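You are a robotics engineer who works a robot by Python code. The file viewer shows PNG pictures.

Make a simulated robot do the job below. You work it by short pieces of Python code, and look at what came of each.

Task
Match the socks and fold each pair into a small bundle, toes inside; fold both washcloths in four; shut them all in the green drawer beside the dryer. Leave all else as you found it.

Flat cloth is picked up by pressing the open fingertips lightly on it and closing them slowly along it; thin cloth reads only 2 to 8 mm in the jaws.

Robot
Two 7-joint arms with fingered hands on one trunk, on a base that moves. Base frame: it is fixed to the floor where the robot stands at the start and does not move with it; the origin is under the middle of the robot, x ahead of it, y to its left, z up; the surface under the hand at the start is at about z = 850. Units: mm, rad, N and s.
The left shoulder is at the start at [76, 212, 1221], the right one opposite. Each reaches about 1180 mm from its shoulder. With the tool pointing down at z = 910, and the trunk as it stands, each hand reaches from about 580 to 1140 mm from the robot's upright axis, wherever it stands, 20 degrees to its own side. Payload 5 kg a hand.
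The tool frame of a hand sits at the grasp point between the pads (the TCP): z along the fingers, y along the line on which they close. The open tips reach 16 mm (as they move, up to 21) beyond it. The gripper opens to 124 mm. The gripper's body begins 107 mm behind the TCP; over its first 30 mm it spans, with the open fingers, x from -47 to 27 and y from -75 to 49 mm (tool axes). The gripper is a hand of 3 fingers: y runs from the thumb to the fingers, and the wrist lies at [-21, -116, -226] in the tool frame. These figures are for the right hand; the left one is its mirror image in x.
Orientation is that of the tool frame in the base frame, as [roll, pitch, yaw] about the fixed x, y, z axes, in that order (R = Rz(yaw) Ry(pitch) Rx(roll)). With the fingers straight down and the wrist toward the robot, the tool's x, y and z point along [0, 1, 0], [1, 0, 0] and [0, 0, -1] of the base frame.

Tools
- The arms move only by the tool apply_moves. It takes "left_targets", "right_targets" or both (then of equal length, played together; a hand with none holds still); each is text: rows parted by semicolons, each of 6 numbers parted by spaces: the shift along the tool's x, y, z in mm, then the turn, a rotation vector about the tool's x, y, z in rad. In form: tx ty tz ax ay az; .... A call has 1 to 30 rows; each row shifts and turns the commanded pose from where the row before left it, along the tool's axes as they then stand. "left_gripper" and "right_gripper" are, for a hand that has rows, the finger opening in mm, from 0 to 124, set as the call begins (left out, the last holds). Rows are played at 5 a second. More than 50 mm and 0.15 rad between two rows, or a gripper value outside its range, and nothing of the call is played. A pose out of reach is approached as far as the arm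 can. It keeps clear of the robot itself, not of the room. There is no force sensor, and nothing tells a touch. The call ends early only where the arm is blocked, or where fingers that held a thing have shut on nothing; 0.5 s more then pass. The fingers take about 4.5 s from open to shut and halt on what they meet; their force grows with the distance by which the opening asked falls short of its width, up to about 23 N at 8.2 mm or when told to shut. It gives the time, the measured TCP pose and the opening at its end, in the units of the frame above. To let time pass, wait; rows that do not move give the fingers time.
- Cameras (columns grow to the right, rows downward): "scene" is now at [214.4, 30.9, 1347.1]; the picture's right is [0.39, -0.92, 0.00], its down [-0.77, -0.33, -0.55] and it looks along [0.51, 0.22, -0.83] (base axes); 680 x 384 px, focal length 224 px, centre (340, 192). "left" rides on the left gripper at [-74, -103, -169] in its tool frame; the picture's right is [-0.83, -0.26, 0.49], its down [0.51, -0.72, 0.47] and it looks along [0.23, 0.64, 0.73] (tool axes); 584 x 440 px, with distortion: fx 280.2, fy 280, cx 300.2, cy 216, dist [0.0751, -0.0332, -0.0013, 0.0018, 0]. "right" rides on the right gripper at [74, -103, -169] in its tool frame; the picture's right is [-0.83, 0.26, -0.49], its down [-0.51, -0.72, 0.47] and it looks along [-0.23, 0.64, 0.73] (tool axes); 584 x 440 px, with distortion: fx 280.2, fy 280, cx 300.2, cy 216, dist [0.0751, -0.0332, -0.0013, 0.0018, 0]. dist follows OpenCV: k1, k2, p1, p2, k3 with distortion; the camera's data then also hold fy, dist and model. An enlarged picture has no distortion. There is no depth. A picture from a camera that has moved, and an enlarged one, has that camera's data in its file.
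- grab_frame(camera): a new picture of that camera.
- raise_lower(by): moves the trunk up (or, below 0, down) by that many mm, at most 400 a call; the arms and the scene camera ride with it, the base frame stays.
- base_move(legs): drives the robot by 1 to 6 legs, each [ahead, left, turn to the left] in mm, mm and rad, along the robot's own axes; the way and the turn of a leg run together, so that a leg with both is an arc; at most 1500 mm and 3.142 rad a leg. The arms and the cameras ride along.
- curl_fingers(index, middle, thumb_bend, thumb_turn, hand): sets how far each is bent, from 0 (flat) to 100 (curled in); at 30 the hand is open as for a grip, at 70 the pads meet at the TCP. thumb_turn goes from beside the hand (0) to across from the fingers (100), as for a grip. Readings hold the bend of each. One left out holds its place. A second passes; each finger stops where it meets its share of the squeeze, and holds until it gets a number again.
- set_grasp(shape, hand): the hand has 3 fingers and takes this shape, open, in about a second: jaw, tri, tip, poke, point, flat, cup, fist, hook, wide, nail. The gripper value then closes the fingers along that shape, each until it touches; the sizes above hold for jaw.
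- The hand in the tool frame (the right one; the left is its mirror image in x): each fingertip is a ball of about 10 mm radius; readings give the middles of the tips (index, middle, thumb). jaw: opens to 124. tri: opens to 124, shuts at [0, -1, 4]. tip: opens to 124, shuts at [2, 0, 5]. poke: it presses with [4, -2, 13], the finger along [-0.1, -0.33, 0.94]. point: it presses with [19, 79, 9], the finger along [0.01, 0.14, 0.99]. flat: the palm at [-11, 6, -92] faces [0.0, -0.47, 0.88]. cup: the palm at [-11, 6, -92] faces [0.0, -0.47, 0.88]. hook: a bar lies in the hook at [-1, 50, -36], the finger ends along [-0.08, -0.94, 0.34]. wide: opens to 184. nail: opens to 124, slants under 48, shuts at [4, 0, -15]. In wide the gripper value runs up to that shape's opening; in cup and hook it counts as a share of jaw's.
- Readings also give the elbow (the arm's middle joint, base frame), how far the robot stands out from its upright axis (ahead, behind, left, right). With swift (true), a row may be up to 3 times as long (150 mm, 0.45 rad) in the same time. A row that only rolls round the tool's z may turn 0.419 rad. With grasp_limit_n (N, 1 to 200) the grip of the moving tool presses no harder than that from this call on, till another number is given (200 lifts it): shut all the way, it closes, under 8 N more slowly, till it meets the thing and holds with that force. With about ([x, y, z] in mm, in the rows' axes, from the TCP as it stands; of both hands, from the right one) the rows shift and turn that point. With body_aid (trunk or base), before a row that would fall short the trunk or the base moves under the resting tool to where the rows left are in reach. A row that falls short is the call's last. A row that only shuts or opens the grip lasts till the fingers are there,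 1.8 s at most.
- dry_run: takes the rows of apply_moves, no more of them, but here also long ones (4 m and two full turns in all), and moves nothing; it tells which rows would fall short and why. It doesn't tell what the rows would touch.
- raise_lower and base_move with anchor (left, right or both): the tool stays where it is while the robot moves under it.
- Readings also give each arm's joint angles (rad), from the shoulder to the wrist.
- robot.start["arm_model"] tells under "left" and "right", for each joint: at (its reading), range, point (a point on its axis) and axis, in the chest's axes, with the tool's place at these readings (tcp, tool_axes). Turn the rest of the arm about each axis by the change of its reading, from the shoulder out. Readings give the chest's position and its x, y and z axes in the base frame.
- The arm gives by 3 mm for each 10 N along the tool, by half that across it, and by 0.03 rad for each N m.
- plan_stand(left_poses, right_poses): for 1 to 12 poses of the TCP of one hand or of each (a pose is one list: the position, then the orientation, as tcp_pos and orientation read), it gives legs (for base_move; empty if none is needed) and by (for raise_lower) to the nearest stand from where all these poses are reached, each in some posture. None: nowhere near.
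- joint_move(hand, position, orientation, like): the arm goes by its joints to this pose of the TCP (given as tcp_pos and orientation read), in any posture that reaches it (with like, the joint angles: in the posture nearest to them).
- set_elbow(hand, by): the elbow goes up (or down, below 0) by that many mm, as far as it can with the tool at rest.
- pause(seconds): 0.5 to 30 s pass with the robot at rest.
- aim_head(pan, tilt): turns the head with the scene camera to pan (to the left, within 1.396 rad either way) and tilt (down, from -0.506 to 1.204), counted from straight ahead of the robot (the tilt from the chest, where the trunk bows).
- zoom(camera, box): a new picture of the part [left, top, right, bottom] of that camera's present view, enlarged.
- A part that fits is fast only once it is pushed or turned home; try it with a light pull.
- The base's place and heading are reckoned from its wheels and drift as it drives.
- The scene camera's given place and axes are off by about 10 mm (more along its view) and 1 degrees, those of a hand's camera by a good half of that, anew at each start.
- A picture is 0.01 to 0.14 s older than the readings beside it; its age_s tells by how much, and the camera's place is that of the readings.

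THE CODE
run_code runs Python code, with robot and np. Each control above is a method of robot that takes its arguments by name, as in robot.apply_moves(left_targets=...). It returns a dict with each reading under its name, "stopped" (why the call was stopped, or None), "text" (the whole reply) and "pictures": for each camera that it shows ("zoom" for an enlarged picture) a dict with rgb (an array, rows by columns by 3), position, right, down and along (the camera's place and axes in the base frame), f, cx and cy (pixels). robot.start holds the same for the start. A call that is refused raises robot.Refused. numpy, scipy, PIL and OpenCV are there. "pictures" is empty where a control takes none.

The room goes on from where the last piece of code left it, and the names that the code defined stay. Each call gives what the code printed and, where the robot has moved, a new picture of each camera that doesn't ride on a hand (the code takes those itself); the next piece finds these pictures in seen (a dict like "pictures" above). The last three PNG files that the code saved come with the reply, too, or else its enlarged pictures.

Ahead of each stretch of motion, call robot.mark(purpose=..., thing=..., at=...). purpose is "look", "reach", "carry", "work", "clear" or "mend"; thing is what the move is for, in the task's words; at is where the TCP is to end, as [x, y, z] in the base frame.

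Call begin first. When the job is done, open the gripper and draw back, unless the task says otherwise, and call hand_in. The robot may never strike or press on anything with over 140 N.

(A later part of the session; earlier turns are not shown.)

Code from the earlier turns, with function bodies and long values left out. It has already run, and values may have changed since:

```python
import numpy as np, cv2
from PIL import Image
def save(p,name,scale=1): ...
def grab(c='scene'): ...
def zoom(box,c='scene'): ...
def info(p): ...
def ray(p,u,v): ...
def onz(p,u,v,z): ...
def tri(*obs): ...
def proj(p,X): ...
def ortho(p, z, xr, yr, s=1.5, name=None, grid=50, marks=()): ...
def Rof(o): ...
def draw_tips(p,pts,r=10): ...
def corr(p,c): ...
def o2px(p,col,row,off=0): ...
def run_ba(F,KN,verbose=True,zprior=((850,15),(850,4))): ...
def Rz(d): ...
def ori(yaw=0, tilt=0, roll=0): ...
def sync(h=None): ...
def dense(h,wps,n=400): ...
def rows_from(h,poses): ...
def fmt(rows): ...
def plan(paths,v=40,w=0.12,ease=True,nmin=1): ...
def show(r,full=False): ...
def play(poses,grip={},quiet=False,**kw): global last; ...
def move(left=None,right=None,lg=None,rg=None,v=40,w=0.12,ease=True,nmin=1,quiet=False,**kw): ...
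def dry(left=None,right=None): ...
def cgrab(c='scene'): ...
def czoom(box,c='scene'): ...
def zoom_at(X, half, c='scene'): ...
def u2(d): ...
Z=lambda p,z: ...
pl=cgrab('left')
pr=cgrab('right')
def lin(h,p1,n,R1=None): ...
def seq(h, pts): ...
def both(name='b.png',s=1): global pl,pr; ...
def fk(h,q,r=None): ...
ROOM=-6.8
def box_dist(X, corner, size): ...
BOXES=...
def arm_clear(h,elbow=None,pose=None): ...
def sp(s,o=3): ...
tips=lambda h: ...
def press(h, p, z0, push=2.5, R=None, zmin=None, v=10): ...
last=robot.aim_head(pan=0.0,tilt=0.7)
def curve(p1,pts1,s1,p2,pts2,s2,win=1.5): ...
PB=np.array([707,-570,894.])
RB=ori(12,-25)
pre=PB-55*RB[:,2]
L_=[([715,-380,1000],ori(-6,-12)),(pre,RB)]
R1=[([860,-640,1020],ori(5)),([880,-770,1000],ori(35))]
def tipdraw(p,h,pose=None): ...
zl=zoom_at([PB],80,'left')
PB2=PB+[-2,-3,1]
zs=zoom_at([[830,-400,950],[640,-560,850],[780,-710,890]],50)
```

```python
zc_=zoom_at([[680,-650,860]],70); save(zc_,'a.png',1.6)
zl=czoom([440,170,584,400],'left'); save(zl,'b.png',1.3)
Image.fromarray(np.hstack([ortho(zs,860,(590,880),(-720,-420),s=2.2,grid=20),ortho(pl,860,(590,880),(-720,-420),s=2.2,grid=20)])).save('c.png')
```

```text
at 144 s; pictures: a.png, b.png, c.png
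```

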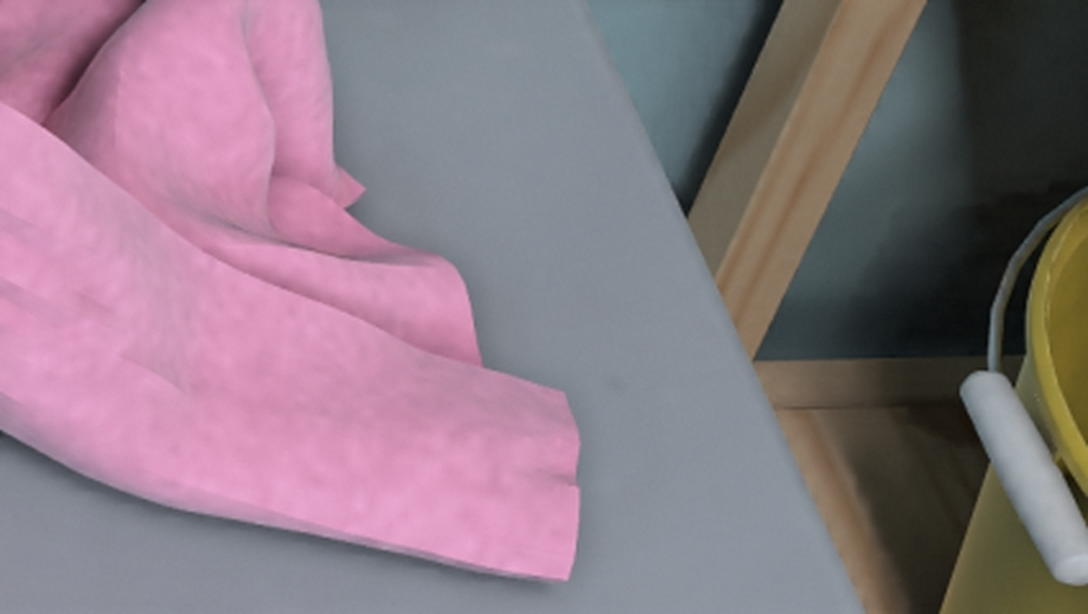

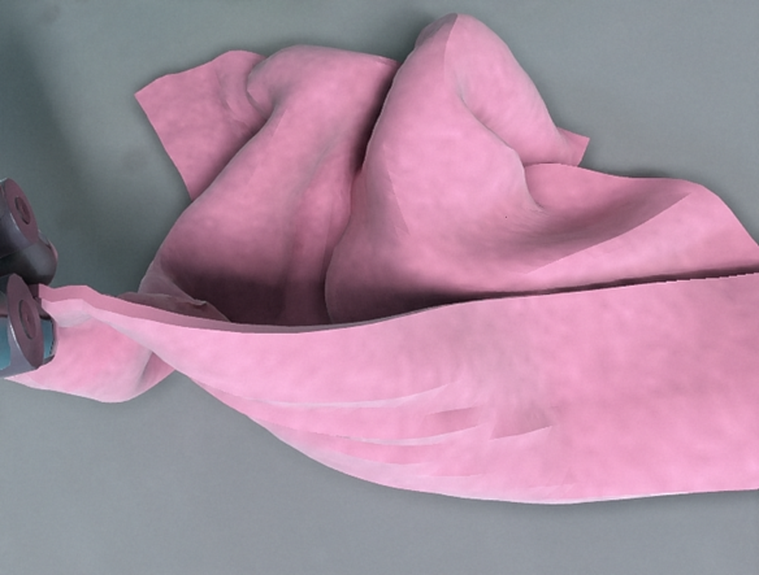

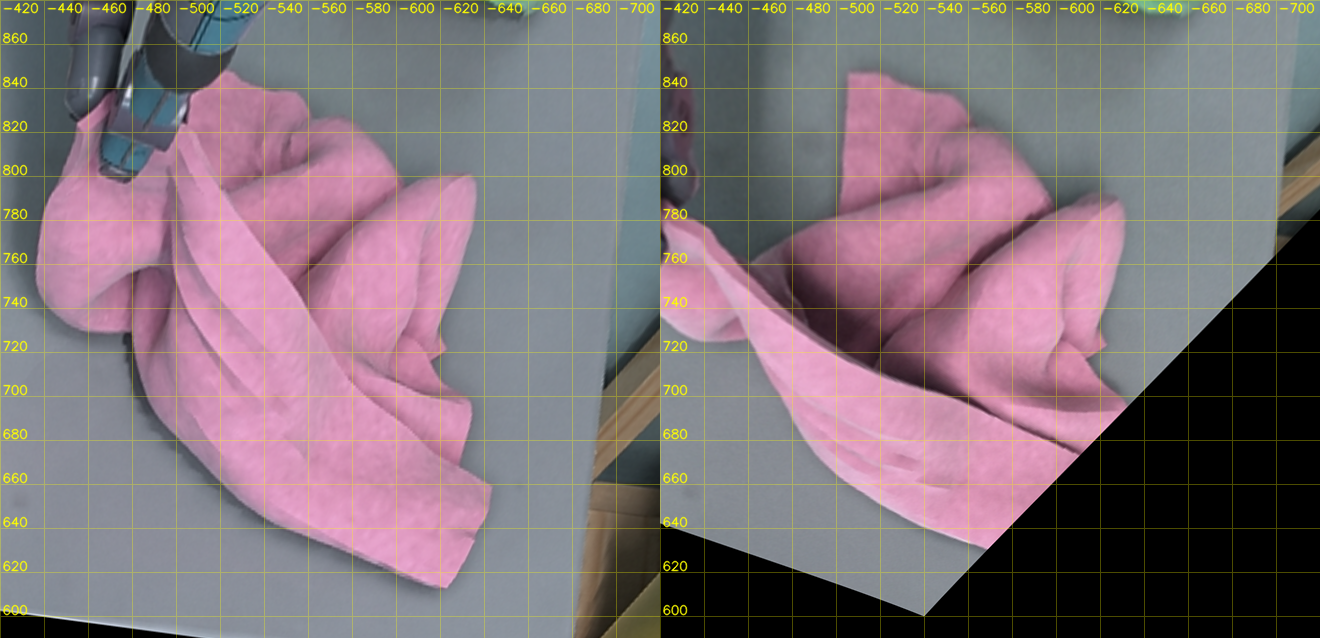

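```python
L_=[([745,-430,1060],ori(-7,0)),([760,-390,1175],ori(-10,5))]; R1=[([820,-760,1000],ori(15,0,25)),([740,-680,985],ori(0,0,50))]
dry(left=L_,right=R1)
robot.mark(purpose='work',thing='spread the pink washcloth',at=[760,-390,1175])
move(left=L_,right=R1,v=28)
print(arm_clear('left'),arm_clear('right'))
both('c.png'); zs=zoom_at([[760,-300,1180],[700,-560,850],[850,-400,850],[700,-300,850]],60); save(zs,'a.png',2)
```

```text
every row is in reach
left fingertips at the last pose, as now bent (base frame): [[761.0, -399.0, 1170.0], [766.0, -375.0, 1172.0], [745.0, -388.0, 1169.0]]
right fingertips at the last pose, as now bent (base frame): [[769.0, -670.0, 990.0], [770.0, -685.0, 971.0], [709.0, -677.0, 984.0]]
t=147.4 stopped=None
 l: [759.8, -389.2, 1175.4] err [-0.2, 0.8, 0.4] [0.004, -0.002, 0.0] open 0.0 tips [[-8.9, 1.2, 5.1], [14.5, 2.8, 4.1], [-0.3, -15.2, 5.0]] elb [580.0, 86.9, 1306.1]
 r: [739.6, -678.4, 985.9] err [-0.4, 1.6, 0.9] [-0.0, 0.0, 0.002] open 40.8 tips [[9.1, 28.5, 4.1], [-15.6, 29.1, 5.2], [-0.5, -31.3, 3.6]] elb [191.1, -904.2, 1201.0]
  ! left joints allow a turn about the tool's z of: [4.014, -1.92]
  ! right joints allow a turn about the tool's z of: [2.967, -1.745]
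{'washer': 409, 'cab': 393, 'dryer': 419, 'sink': 648, 'shelf': 651} {'washer': 1209, 'cab': 778, 'dryer': 254, 'sink': 233, 'shelf': 70}
at 148 s; pictures: scene, c.png, a.png
```

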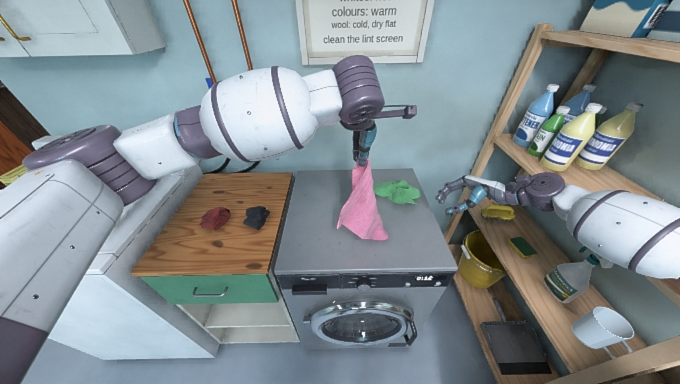

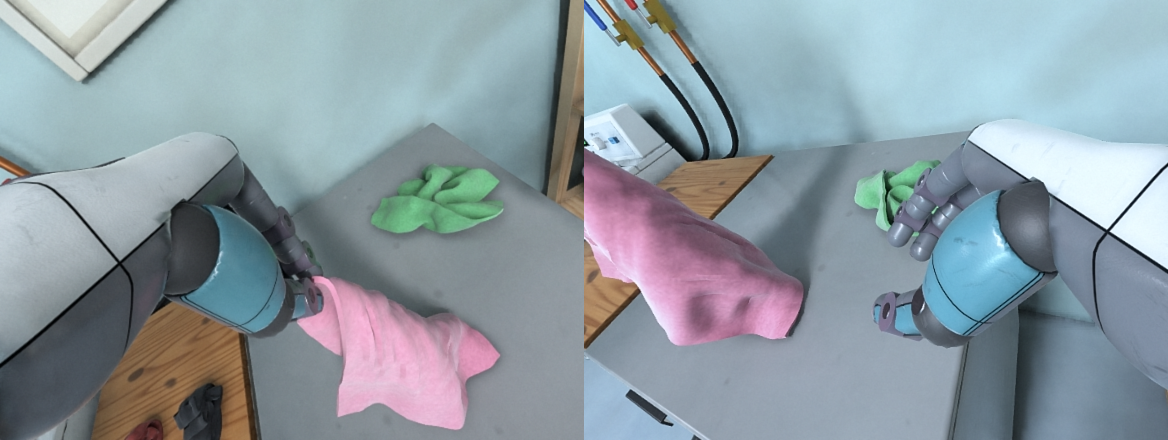

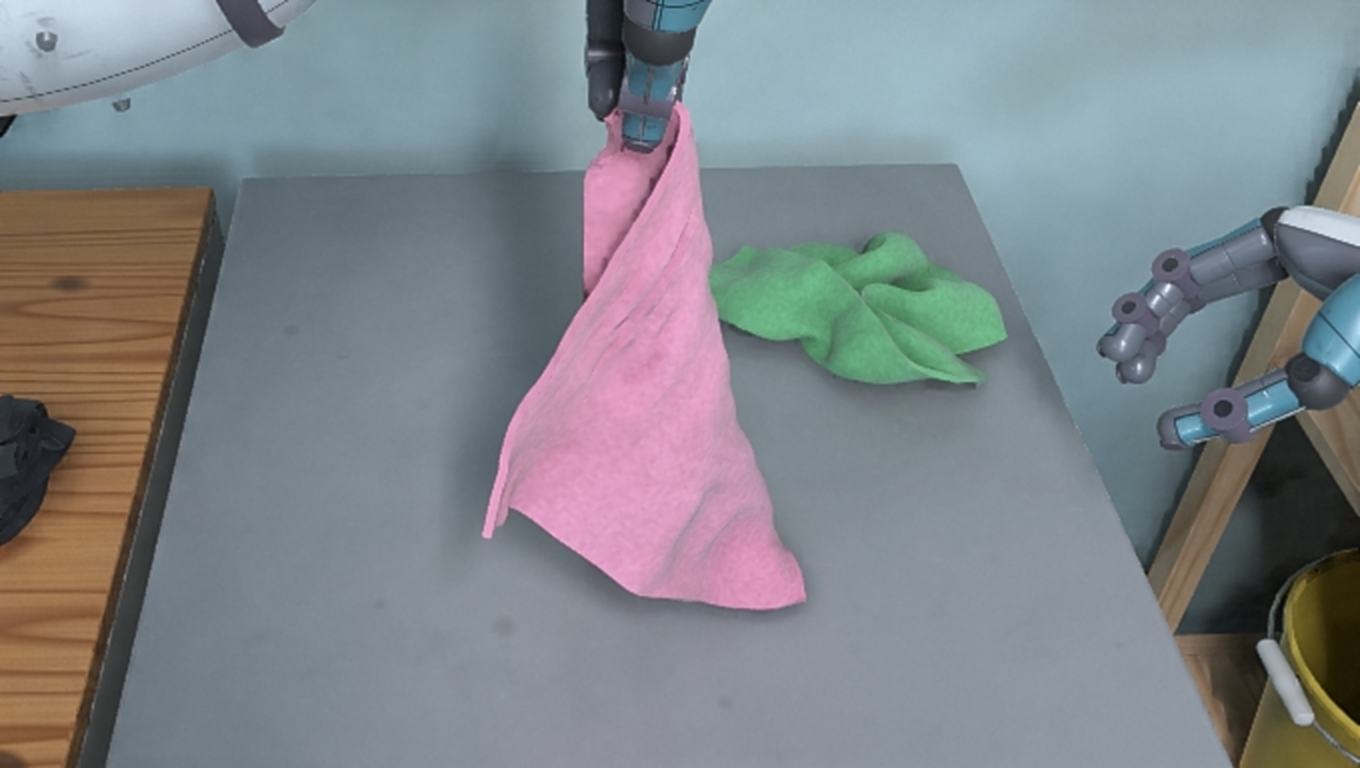

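```python
zl=czoom([290,260,510,440],'left'); save(zl,'a.png',1.6)
zr=czoom([0,140,240,360],'right'); save(zr,'b.png',1.6)
X,e=tri((zs,487/2,538/2),(pl,337,416),(pr,18,277)); print(X,e)
zc_=zoom_at([X],80); save(zc_,'c.png',1.5)
```

```text
[ 713.1 -301.7  977.4] [21.9, 16.9, 9.7]
at 151 s; pictures: a.png, b.png, c.png
```

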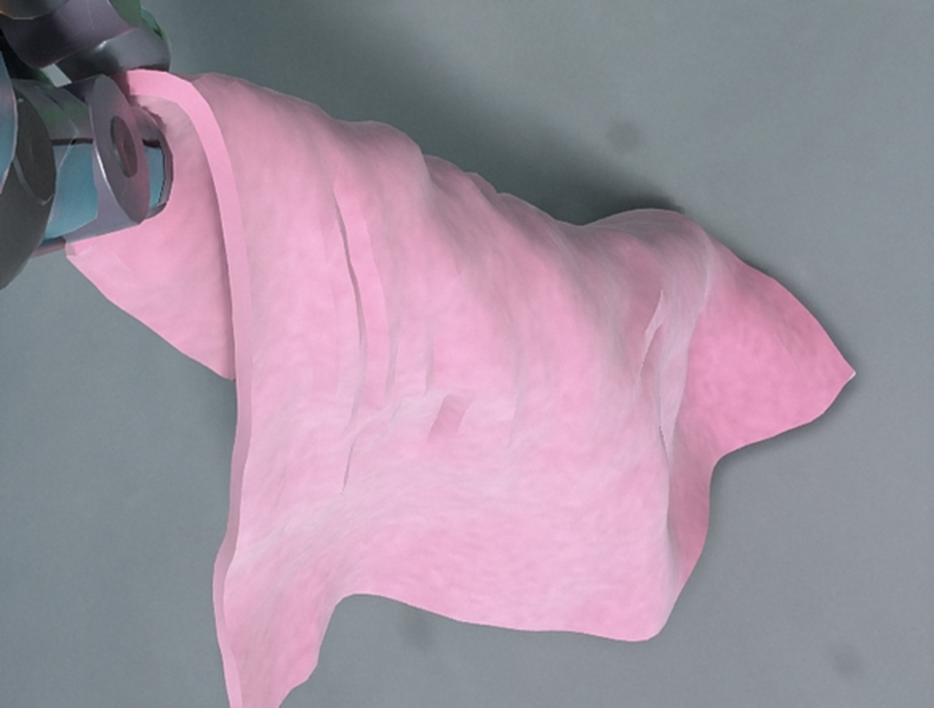

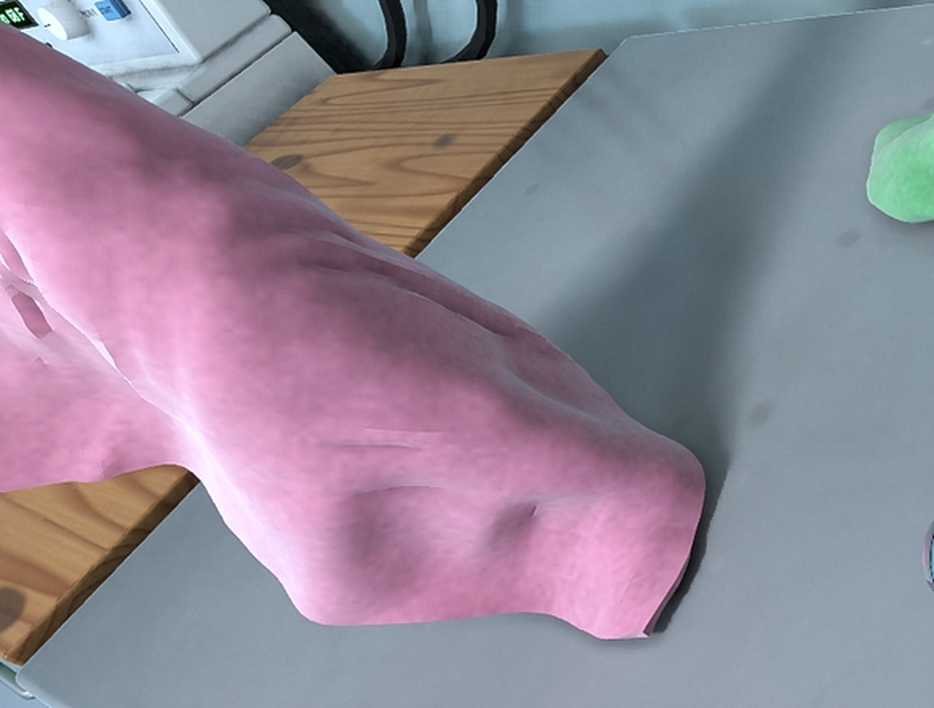

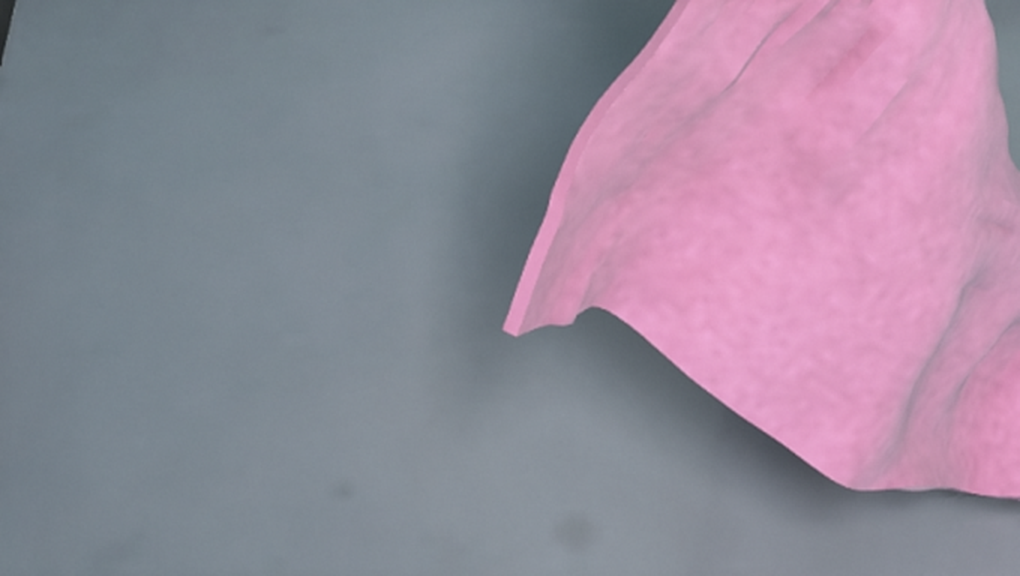

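```python
import time; time.sleep(2.0)
zl=czoom([290,260,510,440],'left'); zs=zoom_at([[760,-300,1180],[700,-560,850],[850,-400,850],[700,-300,850]],60); pr=cgrab('right'); zl_b=czoom([290,260,510,440],'left')
print(np.abs(zl['rgb'].astype(int)-zl_b['rgb']).mean())
save(zl,'a.png',1.6); save(zs,'b.png',2); save(pr,'c.png',1.5)
```

```text
7.94317490749044
at 151 s; pictures: a.png, b.png, c.png
```

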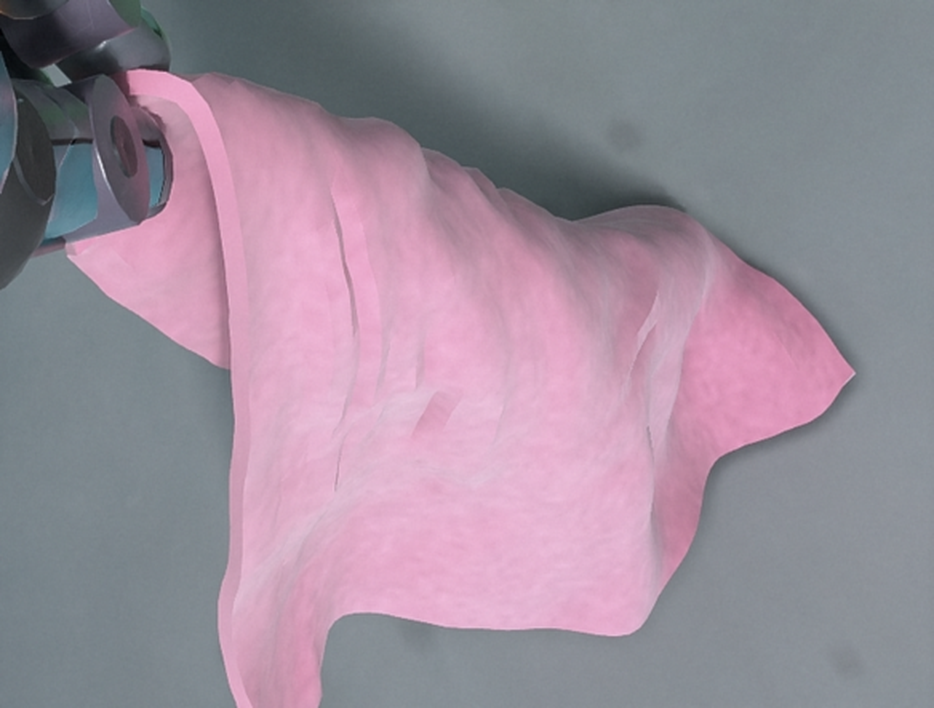

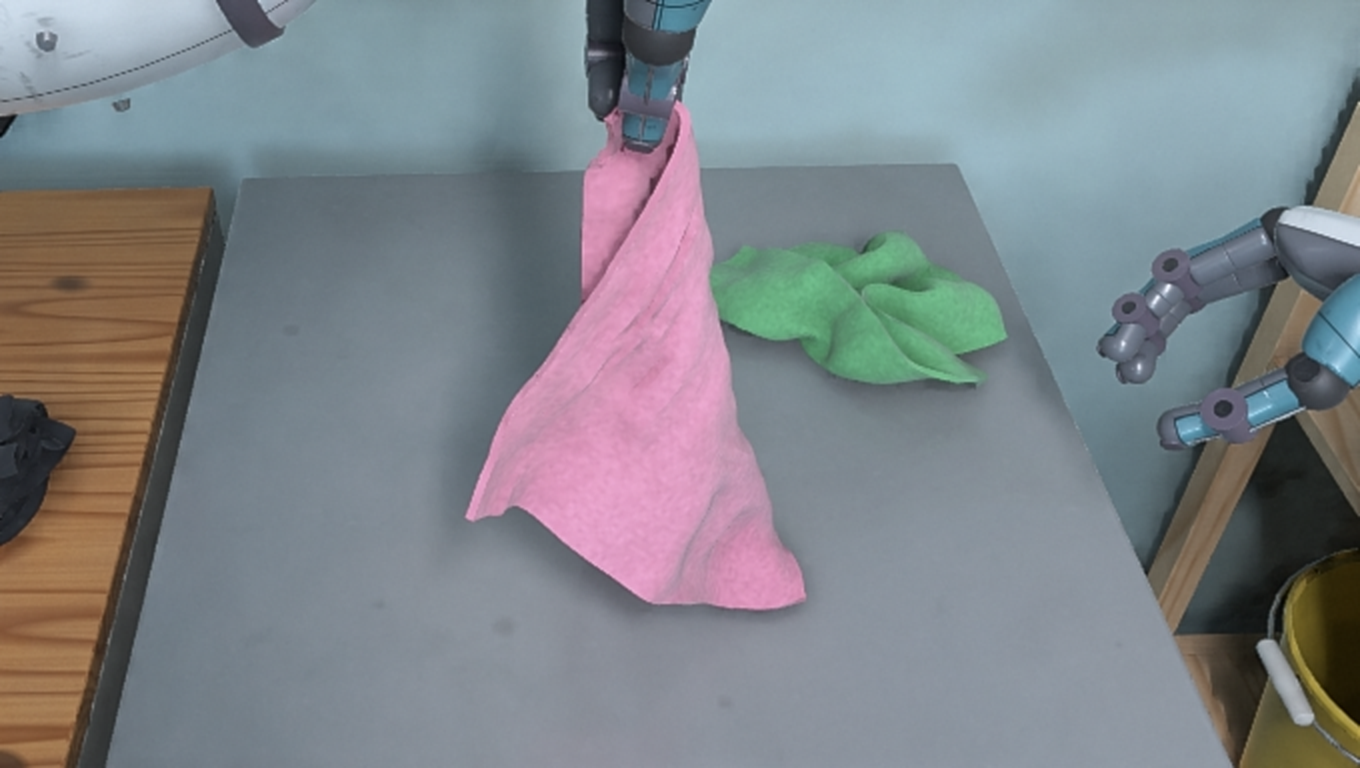

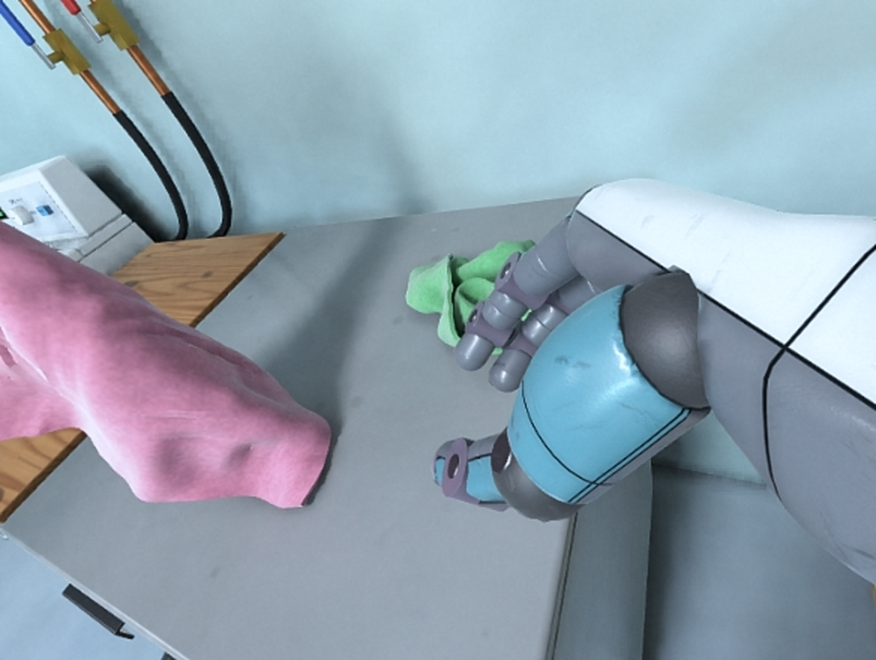

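```python
print(tri((zs,515/2,506/2),(zl,345/1.6,612/1.6),(pr,78/1.5,428/1.5)))
L_=[([765,-350,1200],ori(30,2)),([770,-320,1205],ori(78,0))]; R1=[([725,-630,1000],ori(-8,0,50)),([690,-560,1020],ori(-20,0,50))]
r=dry(left=L_,right=R1)
if 'every row' in r['text']:
    move(left=L_,right=R1,v=25,w=0.11)
    print(arm_clear('left'),arm_clear('right'))
    time.sleep(2.5)
    both('c.png'); zs=zoom_at([[770,-250,1200],[650,-520,900],[850,-400,850],[650,-250,850]],60); save(zs,'a.png',2)
```

```text
(array([ 718.2, -325.4,  961.7]), [1.9, 2.4, 0.9])
every row is in reach
left fingertips at the last pose, as now bent (base frame): [[779.0, -319.0, 1200.0], [756.0, -313.0, 1201.0], [768.0, -334.0, 1200.0]]
right fingertips at the last pose, as now bent (base frame): [[720.0, -560.0, 1026.0], [716.0, -575.0, 1006.0], [662.0, -546.0, 1019.0]]
t=155.1 stopped=None
 l: [769.1, -318.8, 1204.7] err [-0.9, 1.2, -0.3] [-0.0, -0.002, 0.001] open 0.0 tips [[-8.9, 1.2, 5.1], [14.2, 1.7, 2.7], [-0.9, -14.2, 3.9]] elb [564.0, -24.1, 1520.1]
 r: [689.4, -557.8, 1021.1] err [-0.6, 2.2, 1.1] [-0.005, 0.001, -0.0] open 40.8 tips [[9.1, 28.5, 4.1], [-15.6, 29.1, 5.2], [-0.5, -31.3, 3.6]] elb [148.0, -923.0, 1239.1]
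  ! left joints allow a turn about the tool's z of: [5.411, -0.873]
  ! right joints allow a turn about the tool's z of: [2.269, -0.349]
{'washer': 645, 'cab': 567, 'dryer': 521, 'sink': 696, 'shelf': 580} {'washer': 1059, 'cab': 646, 'dryer': 241, 'sink': 237, 'shelf': 106}
at 156 s; pictures: scene, c.png, a.png
```

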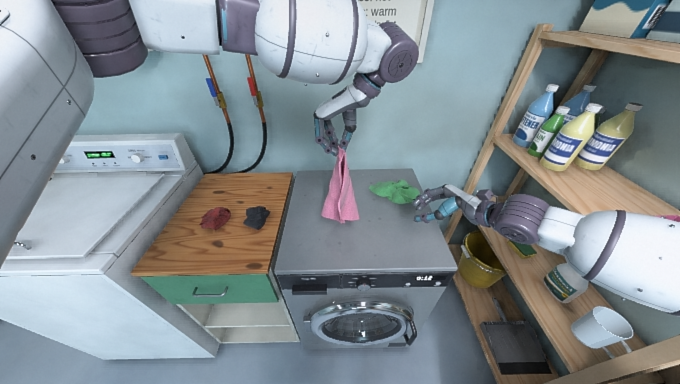

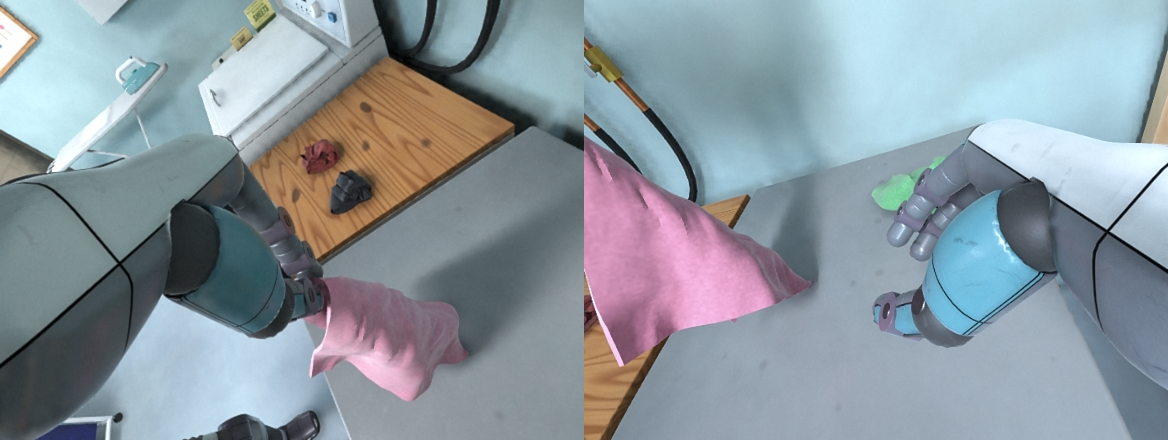

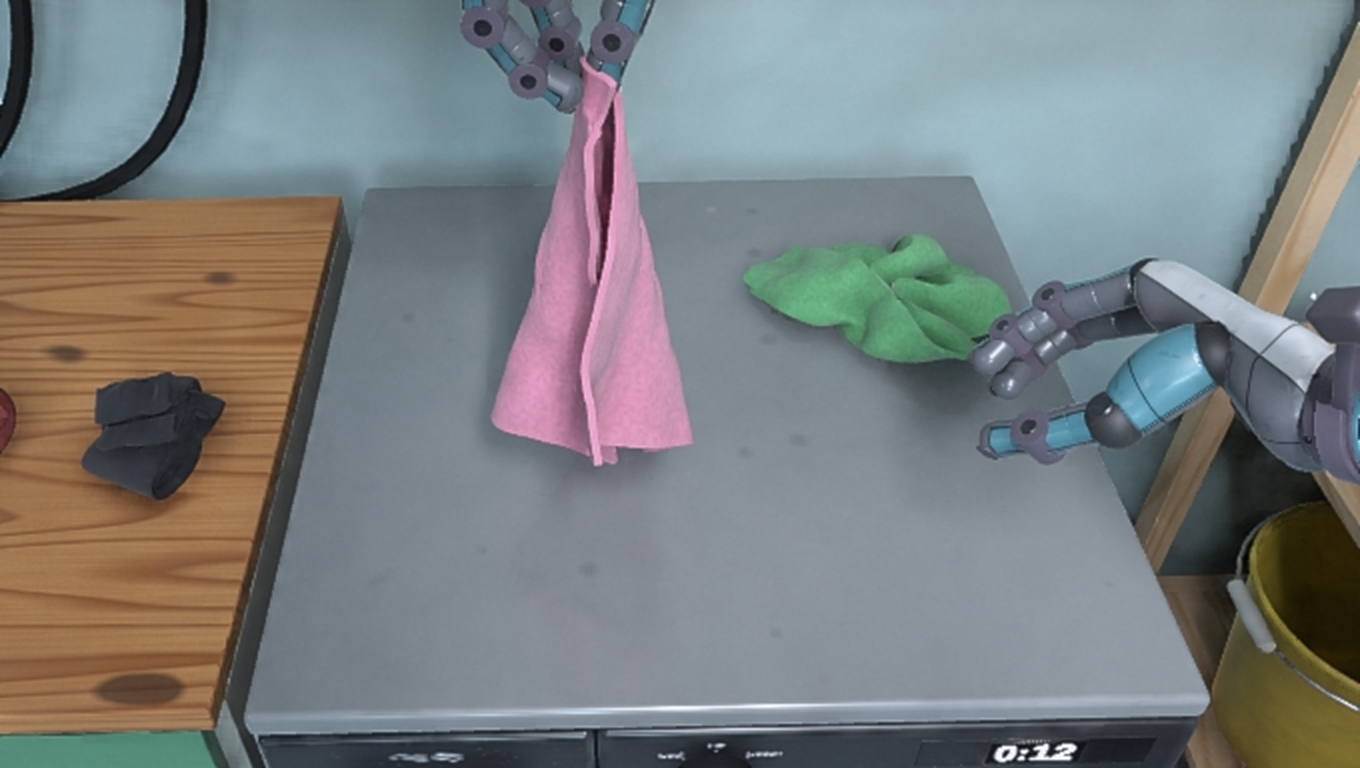

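```python
time.sleep(2.5)
zr=czoom([0,230,200,400],'right'); zl=czoom([280,260,480,420],'left'); zs=zoom_at([[690,-320,990],[770,-320,1100]],90)
save(zl,'a.png',1.5); save(zr,'b.png',1.5); save(zs,'c.png',1.5)
```

```text
at 156 s; pictures: a.png, b.png, c.png
```

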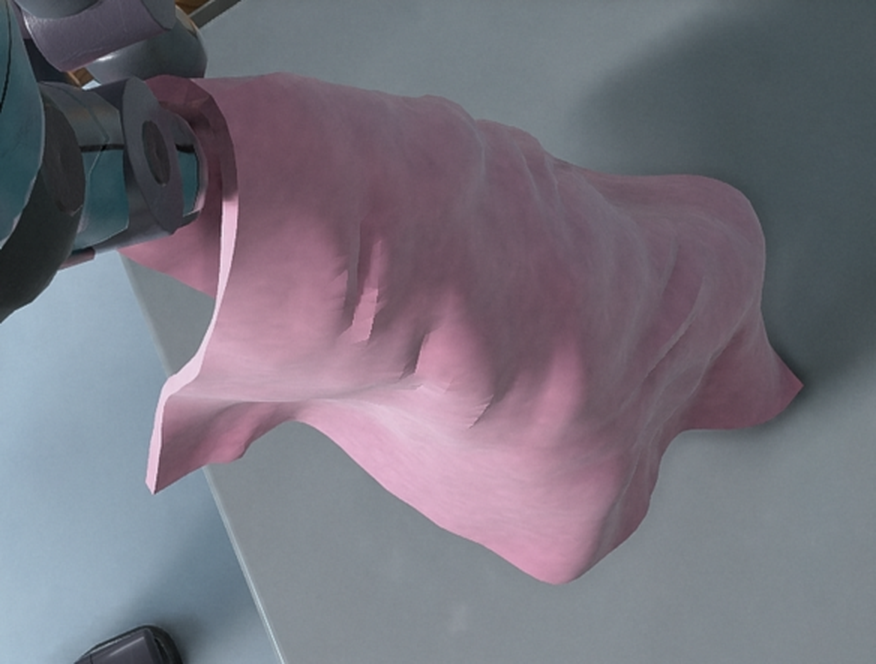

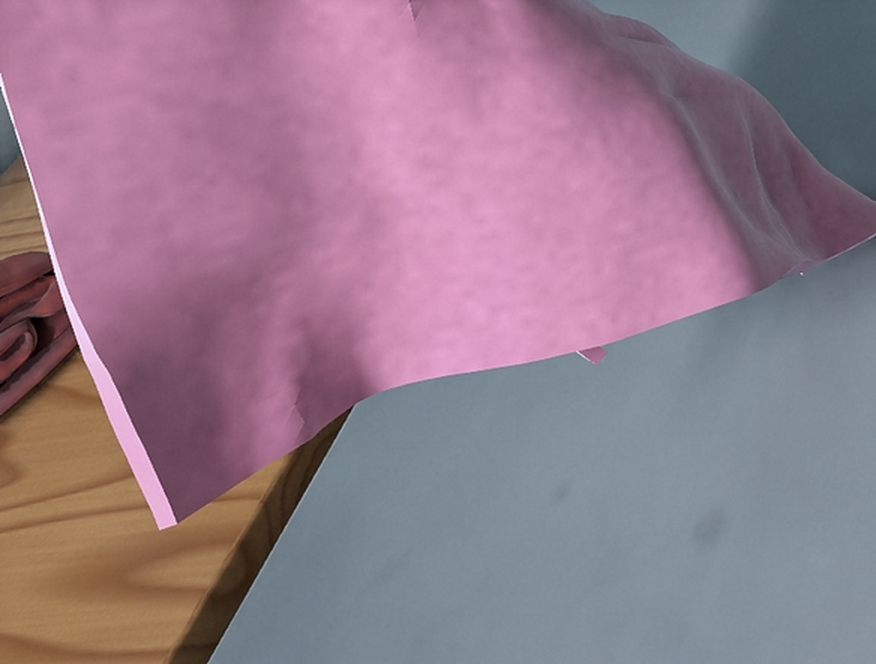

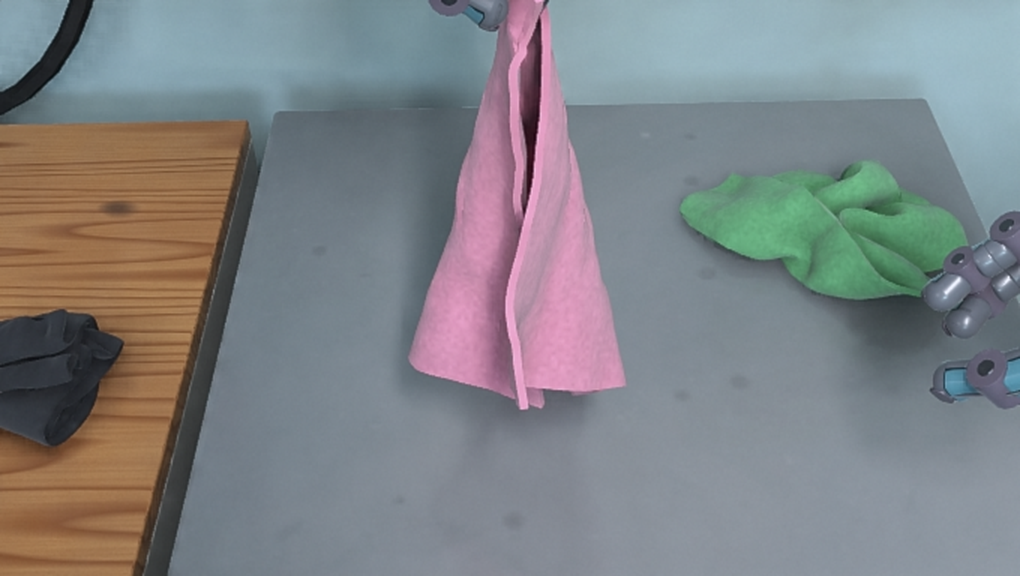

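```python
C_,e=tri((zs,523/1.5,408/1.5),(zl,152/1.5,491/1.5),(zr,168/1.5,525/1.5)); print('C',C_,e)
print('A',tri((zs,540/1.5,407/1.5),(zr,598/1.5,362/1.5)))
print('CB'); cb=curve(zr,[(168,525),(130,445),(90,360),(55,270)],1.5,zs,[(523,408),(518,360),(510,315),(515,265)],1.5,1.5)
print('CD'); cd=curve(zr,[(172,523),(240,485),(305,438),(370,397),(480,370)],1.5,zl,[(155,491),(200,467),(240,457),(300,420),(380,487)],1.5,1.0)
```

```text
C [ 668.6 -316.6 1022.1] [2.1, 3.4, 3.4]
A (array([ 739.9, -335.7,  942.2]), [2.0, 2.0])
CB
(168, 525) [ 671.6 -317.9 1021.6] 0.0
(130, 445) [ 682.1 -317.6 1037.1] 0.0
(90, 360) [ 693.6 -316.1 1052.6] 0.0
(55, 270) [ 704.6 -317.7 1069. ] 0.1
CD
(172, 523) [ 673.6 -314.3 1018.9] 0.0
(240, 485) [ 684.6 -315.1 1010.2] 0.0
(305, 438) [ 698.3 -316.  1002.2] 0.0
(370, 397) [ 710.8 -320.7  994.9] 0.1
(480, 370) [ 717.5 -341.1  985.3] 0.4
at 156 s; pictures: none, as the robot has not moved
```

```python
PC=np.array([698.6,-316.5,1031]); RC=ori(-84,0,55)
pre=PC-62*RC[:,2]
R1=[([630,-430,1065],ori(-55,0,52)),(pre,RC)]
r=dry(right=R1+[(PC,None)])
```

```text
every row is in reach
right fingertips at the last pose, as now bent (base frame): [[710.0, -343.0, 1037.0], [697.0, -345.0, 1016.0], [698.0, -284.0, 1030.0]]
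at 156 s; pictures: scene
```

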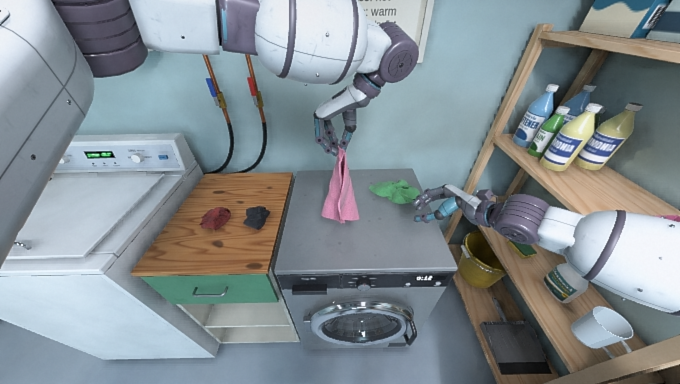

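```python
robot.mark(purpose='reach',thing='second corner of the pink washcloth',at=PC.tolist())
move(right=R1,w=0.13)
print(arm_clear('right'))
zr=zoom_at([PC],70,'right'); zl=czoom([260,240,460,420],'left')
Image.fromarray(tipdraw(zr,'right',(PC,RC))).resize((876,660)).save('a.png'); Image.fromarray(tipdraw(zl,'right',(PC,RC))).resize((876,660)).save('b.png')
```

```text
t=158.9 stopped=None
 l: [769.9, -319.9, 1206.0] err [-0.1, 0.1, 1.0] [0.002, 0.002, 0.003] open 0.0 tips [[-8.9, 1.2, 5.1], [14.2, 1.7, 2.7], [-0.9, -14.2, 3.9]] elb [564.0, -24.9, 1520.0]
 r: [648.5, -320.5, 1067.3] err [0.4, 1.3, 0.7] [-0.001, 0.0, -0.003] open 40.8 tips [[9.1, 28.5, 4.1], [-15.6, 29.1, 5.2], [-0.5, -31.3, 3.6]] elb [265.9, -532.9, 910.9]
  ! right joints allow a turn about the tool's z of: [0.873, -3.84]
{'washer': 640, 'cab': 357, 'dryer': 220, 'sink': 86, 'shelf': 420}
at 159 s; pictures: scene, a.png, b.png
```

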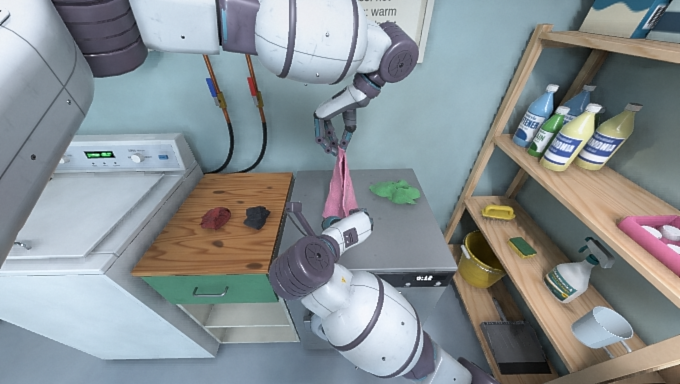

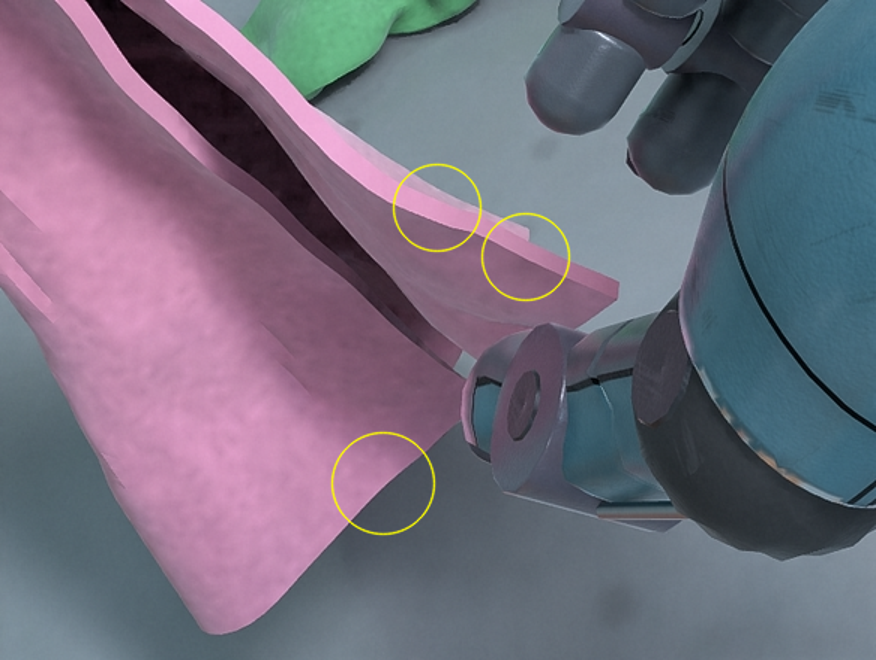

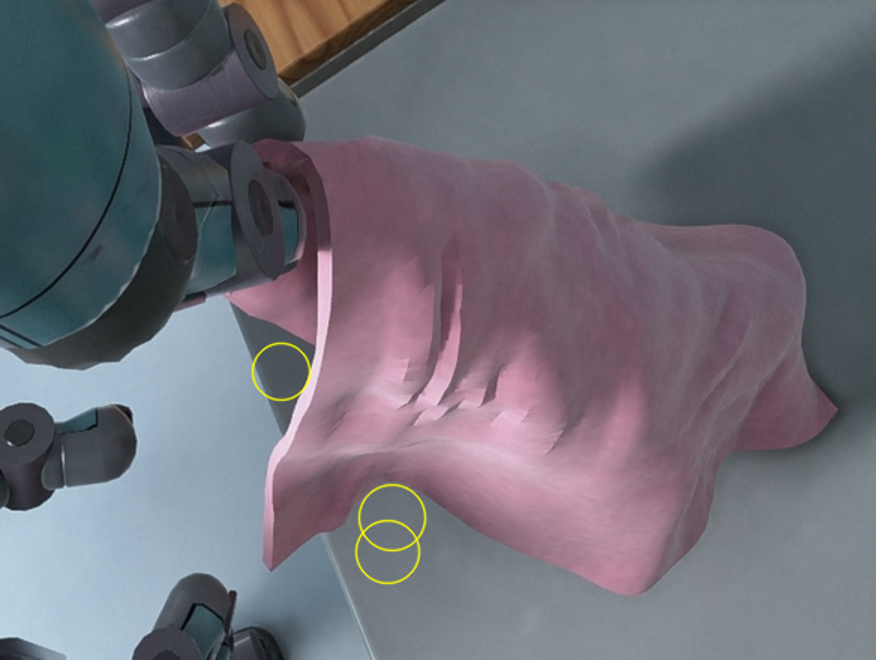

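```python
C2,e=tri((zr,618/1.5,290/1.5),(zl,268/1.5,568/1.5)); print(C2,e)
d=np.clip(C2-np.array([671,-316.5,1021]),-8,8); PC2=PC+d
move(right=[(PC2,None)],v=16,quiet=True)
play({'right':seq('right',[(PC2,7)])},{'right':0})
print(arm_clear('right'))
zr=zoom_at([PC],70,'right'); zl=czoom([260,240,460,420],'left'); save(zr,'a.png',1.2); save(zl,'b.png',1.2)
```

```text
[ 663.9 -332.3 1029.5] [1.1, 1.1]
t=165.7 stopped=None
 l: [769.3, -319.1, 1205.0] err [-0.7, 0.9, -0.0] [-0.001, 0.004, 0.004] open 0.0 tips [[-8.9, 1.2, 5.1], [14.2, 1.7, 2.7], [-0.9, -14.2, 3.9]] elb [564.0, -24.0, 1519.0]
 r: [691.7, -322.7, 1039.5] err [0.2, 1.8, 0.5] [0.0, 0.0, -0.004] open 0.0 tips [[11.2, 5.7, 5.7], [-16.1, 4.0, 6.0], [0.0, -13.9, 4.8]] elb [270.0, -534.9, 912.7]
  ! right joints allow a turn about the tool's z of: [1.047, -3.84]
{'washer': 621, 'cab': 316, 'dryer': 195, 'sink': 84, 'shelf': 418}
at 166 s; pictures: scene, a.png, b.png
```

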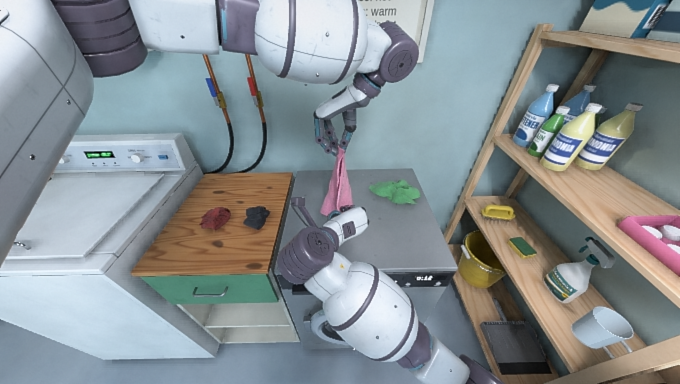

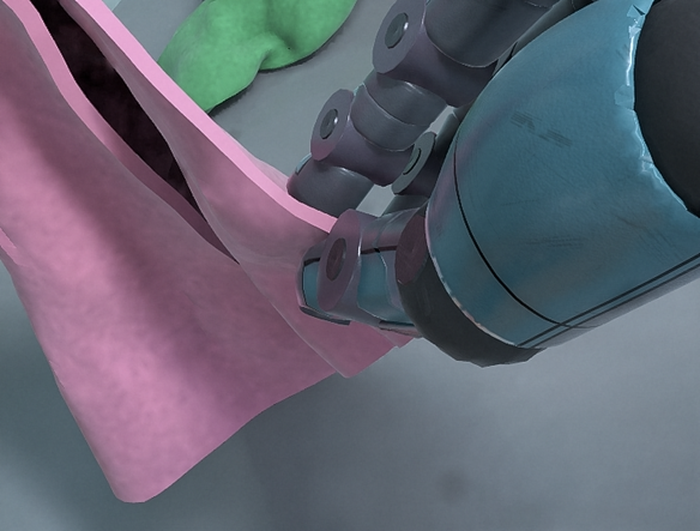

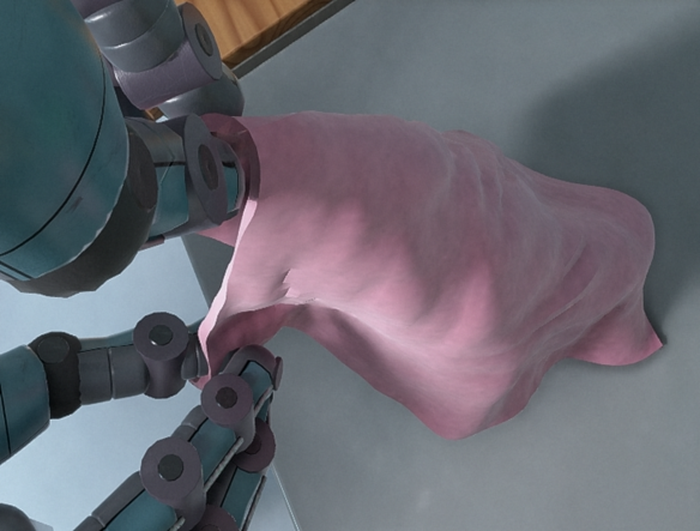

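```python
rx=u2(ROOM); ry=u2(ROOM+90)
c0=np.array([760,-335,0.])
L_=[([780,-290,1200],ori(35,0)),([778,-255,1185],ori(0,0)),(Z(c0+104*ry,1165),ori(ROOM-10,0))]
R1=[([672,-365,1085],ori(-55,0,42)),([700,-420,1130],ori(-22,0,24)),(Z(c0-104*ry,1165),ori(ROOM+10,0,5))]
r=dry(left=L_,right=R1)
robot.mark(purpose='work',thing='spread the pink washcloth',at=Z(c0-104*ry,1165).tolist())
P_=plan({'left':L_,'right':R1},v=25,w=0.11)
print([round(np.linalg.norm(a[0]-b[0])) for a,b in zip(P_['left'],P_['right'])])
if 'every row' in r['text']:
    play(P_)
    print(arm_clear('left'),arm_clear('right'))
    time.sleep(2)
    both('c.png'); zs=zoom_at([[770,-180,1200],[740,-500,1200],[700,-500,850],[700,-180,850]],50); save(zs,'a.png',2)
```

```text
every row is in reach
left fingertips at the last pose, as now bent (base frame): [[772.0, -240.0, 1160.0], [778.0, -217.0, 1162.0], [759.0, -228.0, 1161.0]]
right fingertips at the last pose, as now bent (base frame): [[753.0, -425.0, 1161.0], [753.0, -452.0, 1159.0], [734.0, -437.0, 1161.0]]
[183, 182, 180, 179, 177, 176, 175, 175, 175, 176, 179, 182, 187, 191, 194, 197, 200, 204, 207, 208]
t=171.1 stopped=None
 l: [772.2, -231.1, 1166.0] err [-0.1, 0.6, 1.0] [0.001, -0.0, -0.001] open 0.0 tips [[-8.9, 1.2, 5.1], [14.2, 1.7, 2.7], [1.1, -14.0, 4.1]] elb [494.2, 217.9, 1489.9]
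 r: [747.6, -436.7, 1165.5] err [-0.1, 1.6, 0.5] [0.0, 0.002, 0.004] open 0.0 tips [[11.3, 3.7, 5.3], [-16.5, 3.3, 6.0], [0.0, -13.9, 4.8]] elb [390.9, -728.8, 1110.0]
  ! left joints allow a turn about the tool's z of: [3.665, -2.443]
  ! right joints allow a turn about the tool's z of: [2.443, -3.665]
{'washer': 523, 'cab': 491, 'dryer': 481, 'sink': 760, 'shelf': 822} {'washer': 922, 'cab': 600, 'dryer': 235, 'sink': 185, 'shelf': 233}
at 173 s; pictures: scene, c.png, a.png
```

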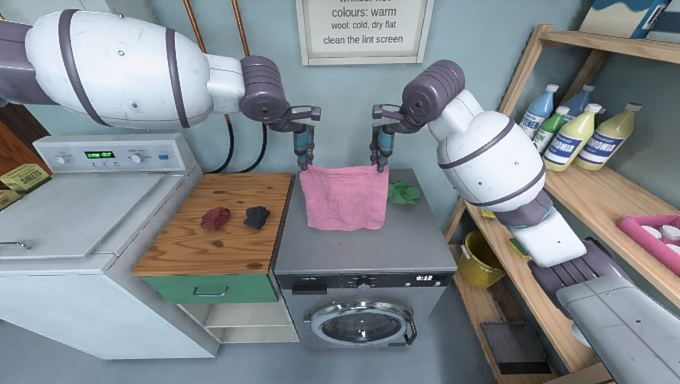

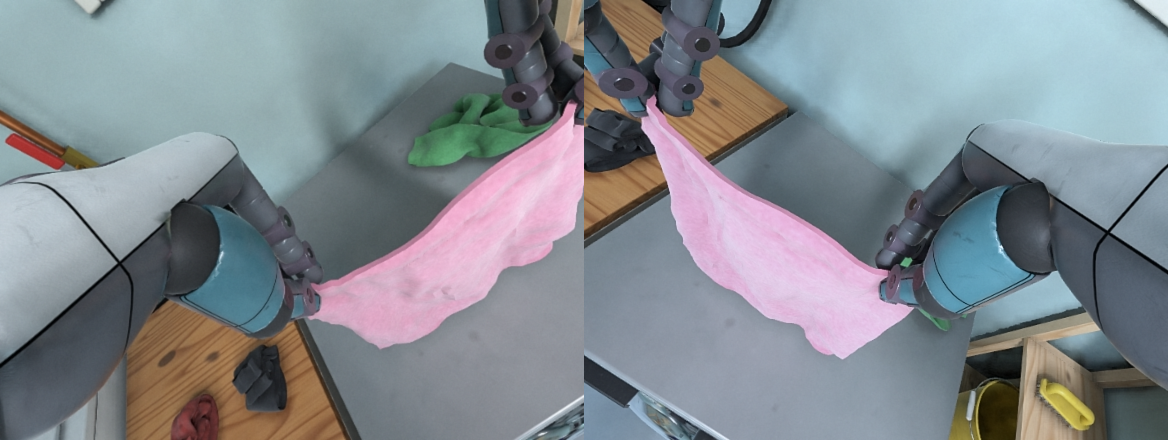

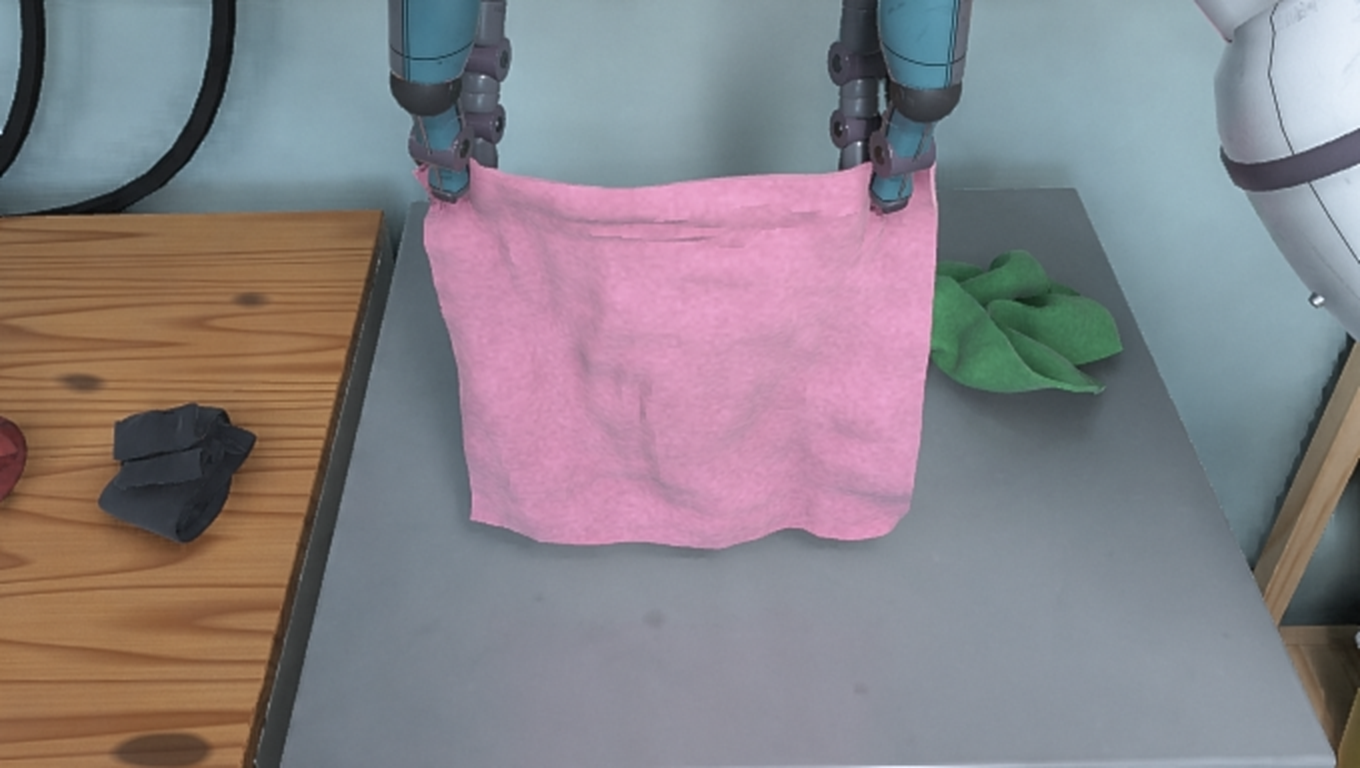

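```python
time.sleep(2)
zs=zoom_at([[770,-180,1200],[740,-500,1200],[700,-500,850],[700,-180,850]],50); zl=czoom([290,180,584,380],'left'); zr=czoom([60,180,360,380],'right')
save(zs,'a.png',2); save(zl,'b.png',1.6); save(zr,'c.png',1.6)
```

```text
at 173 s; pictures: a.png, b.png, c.png
```

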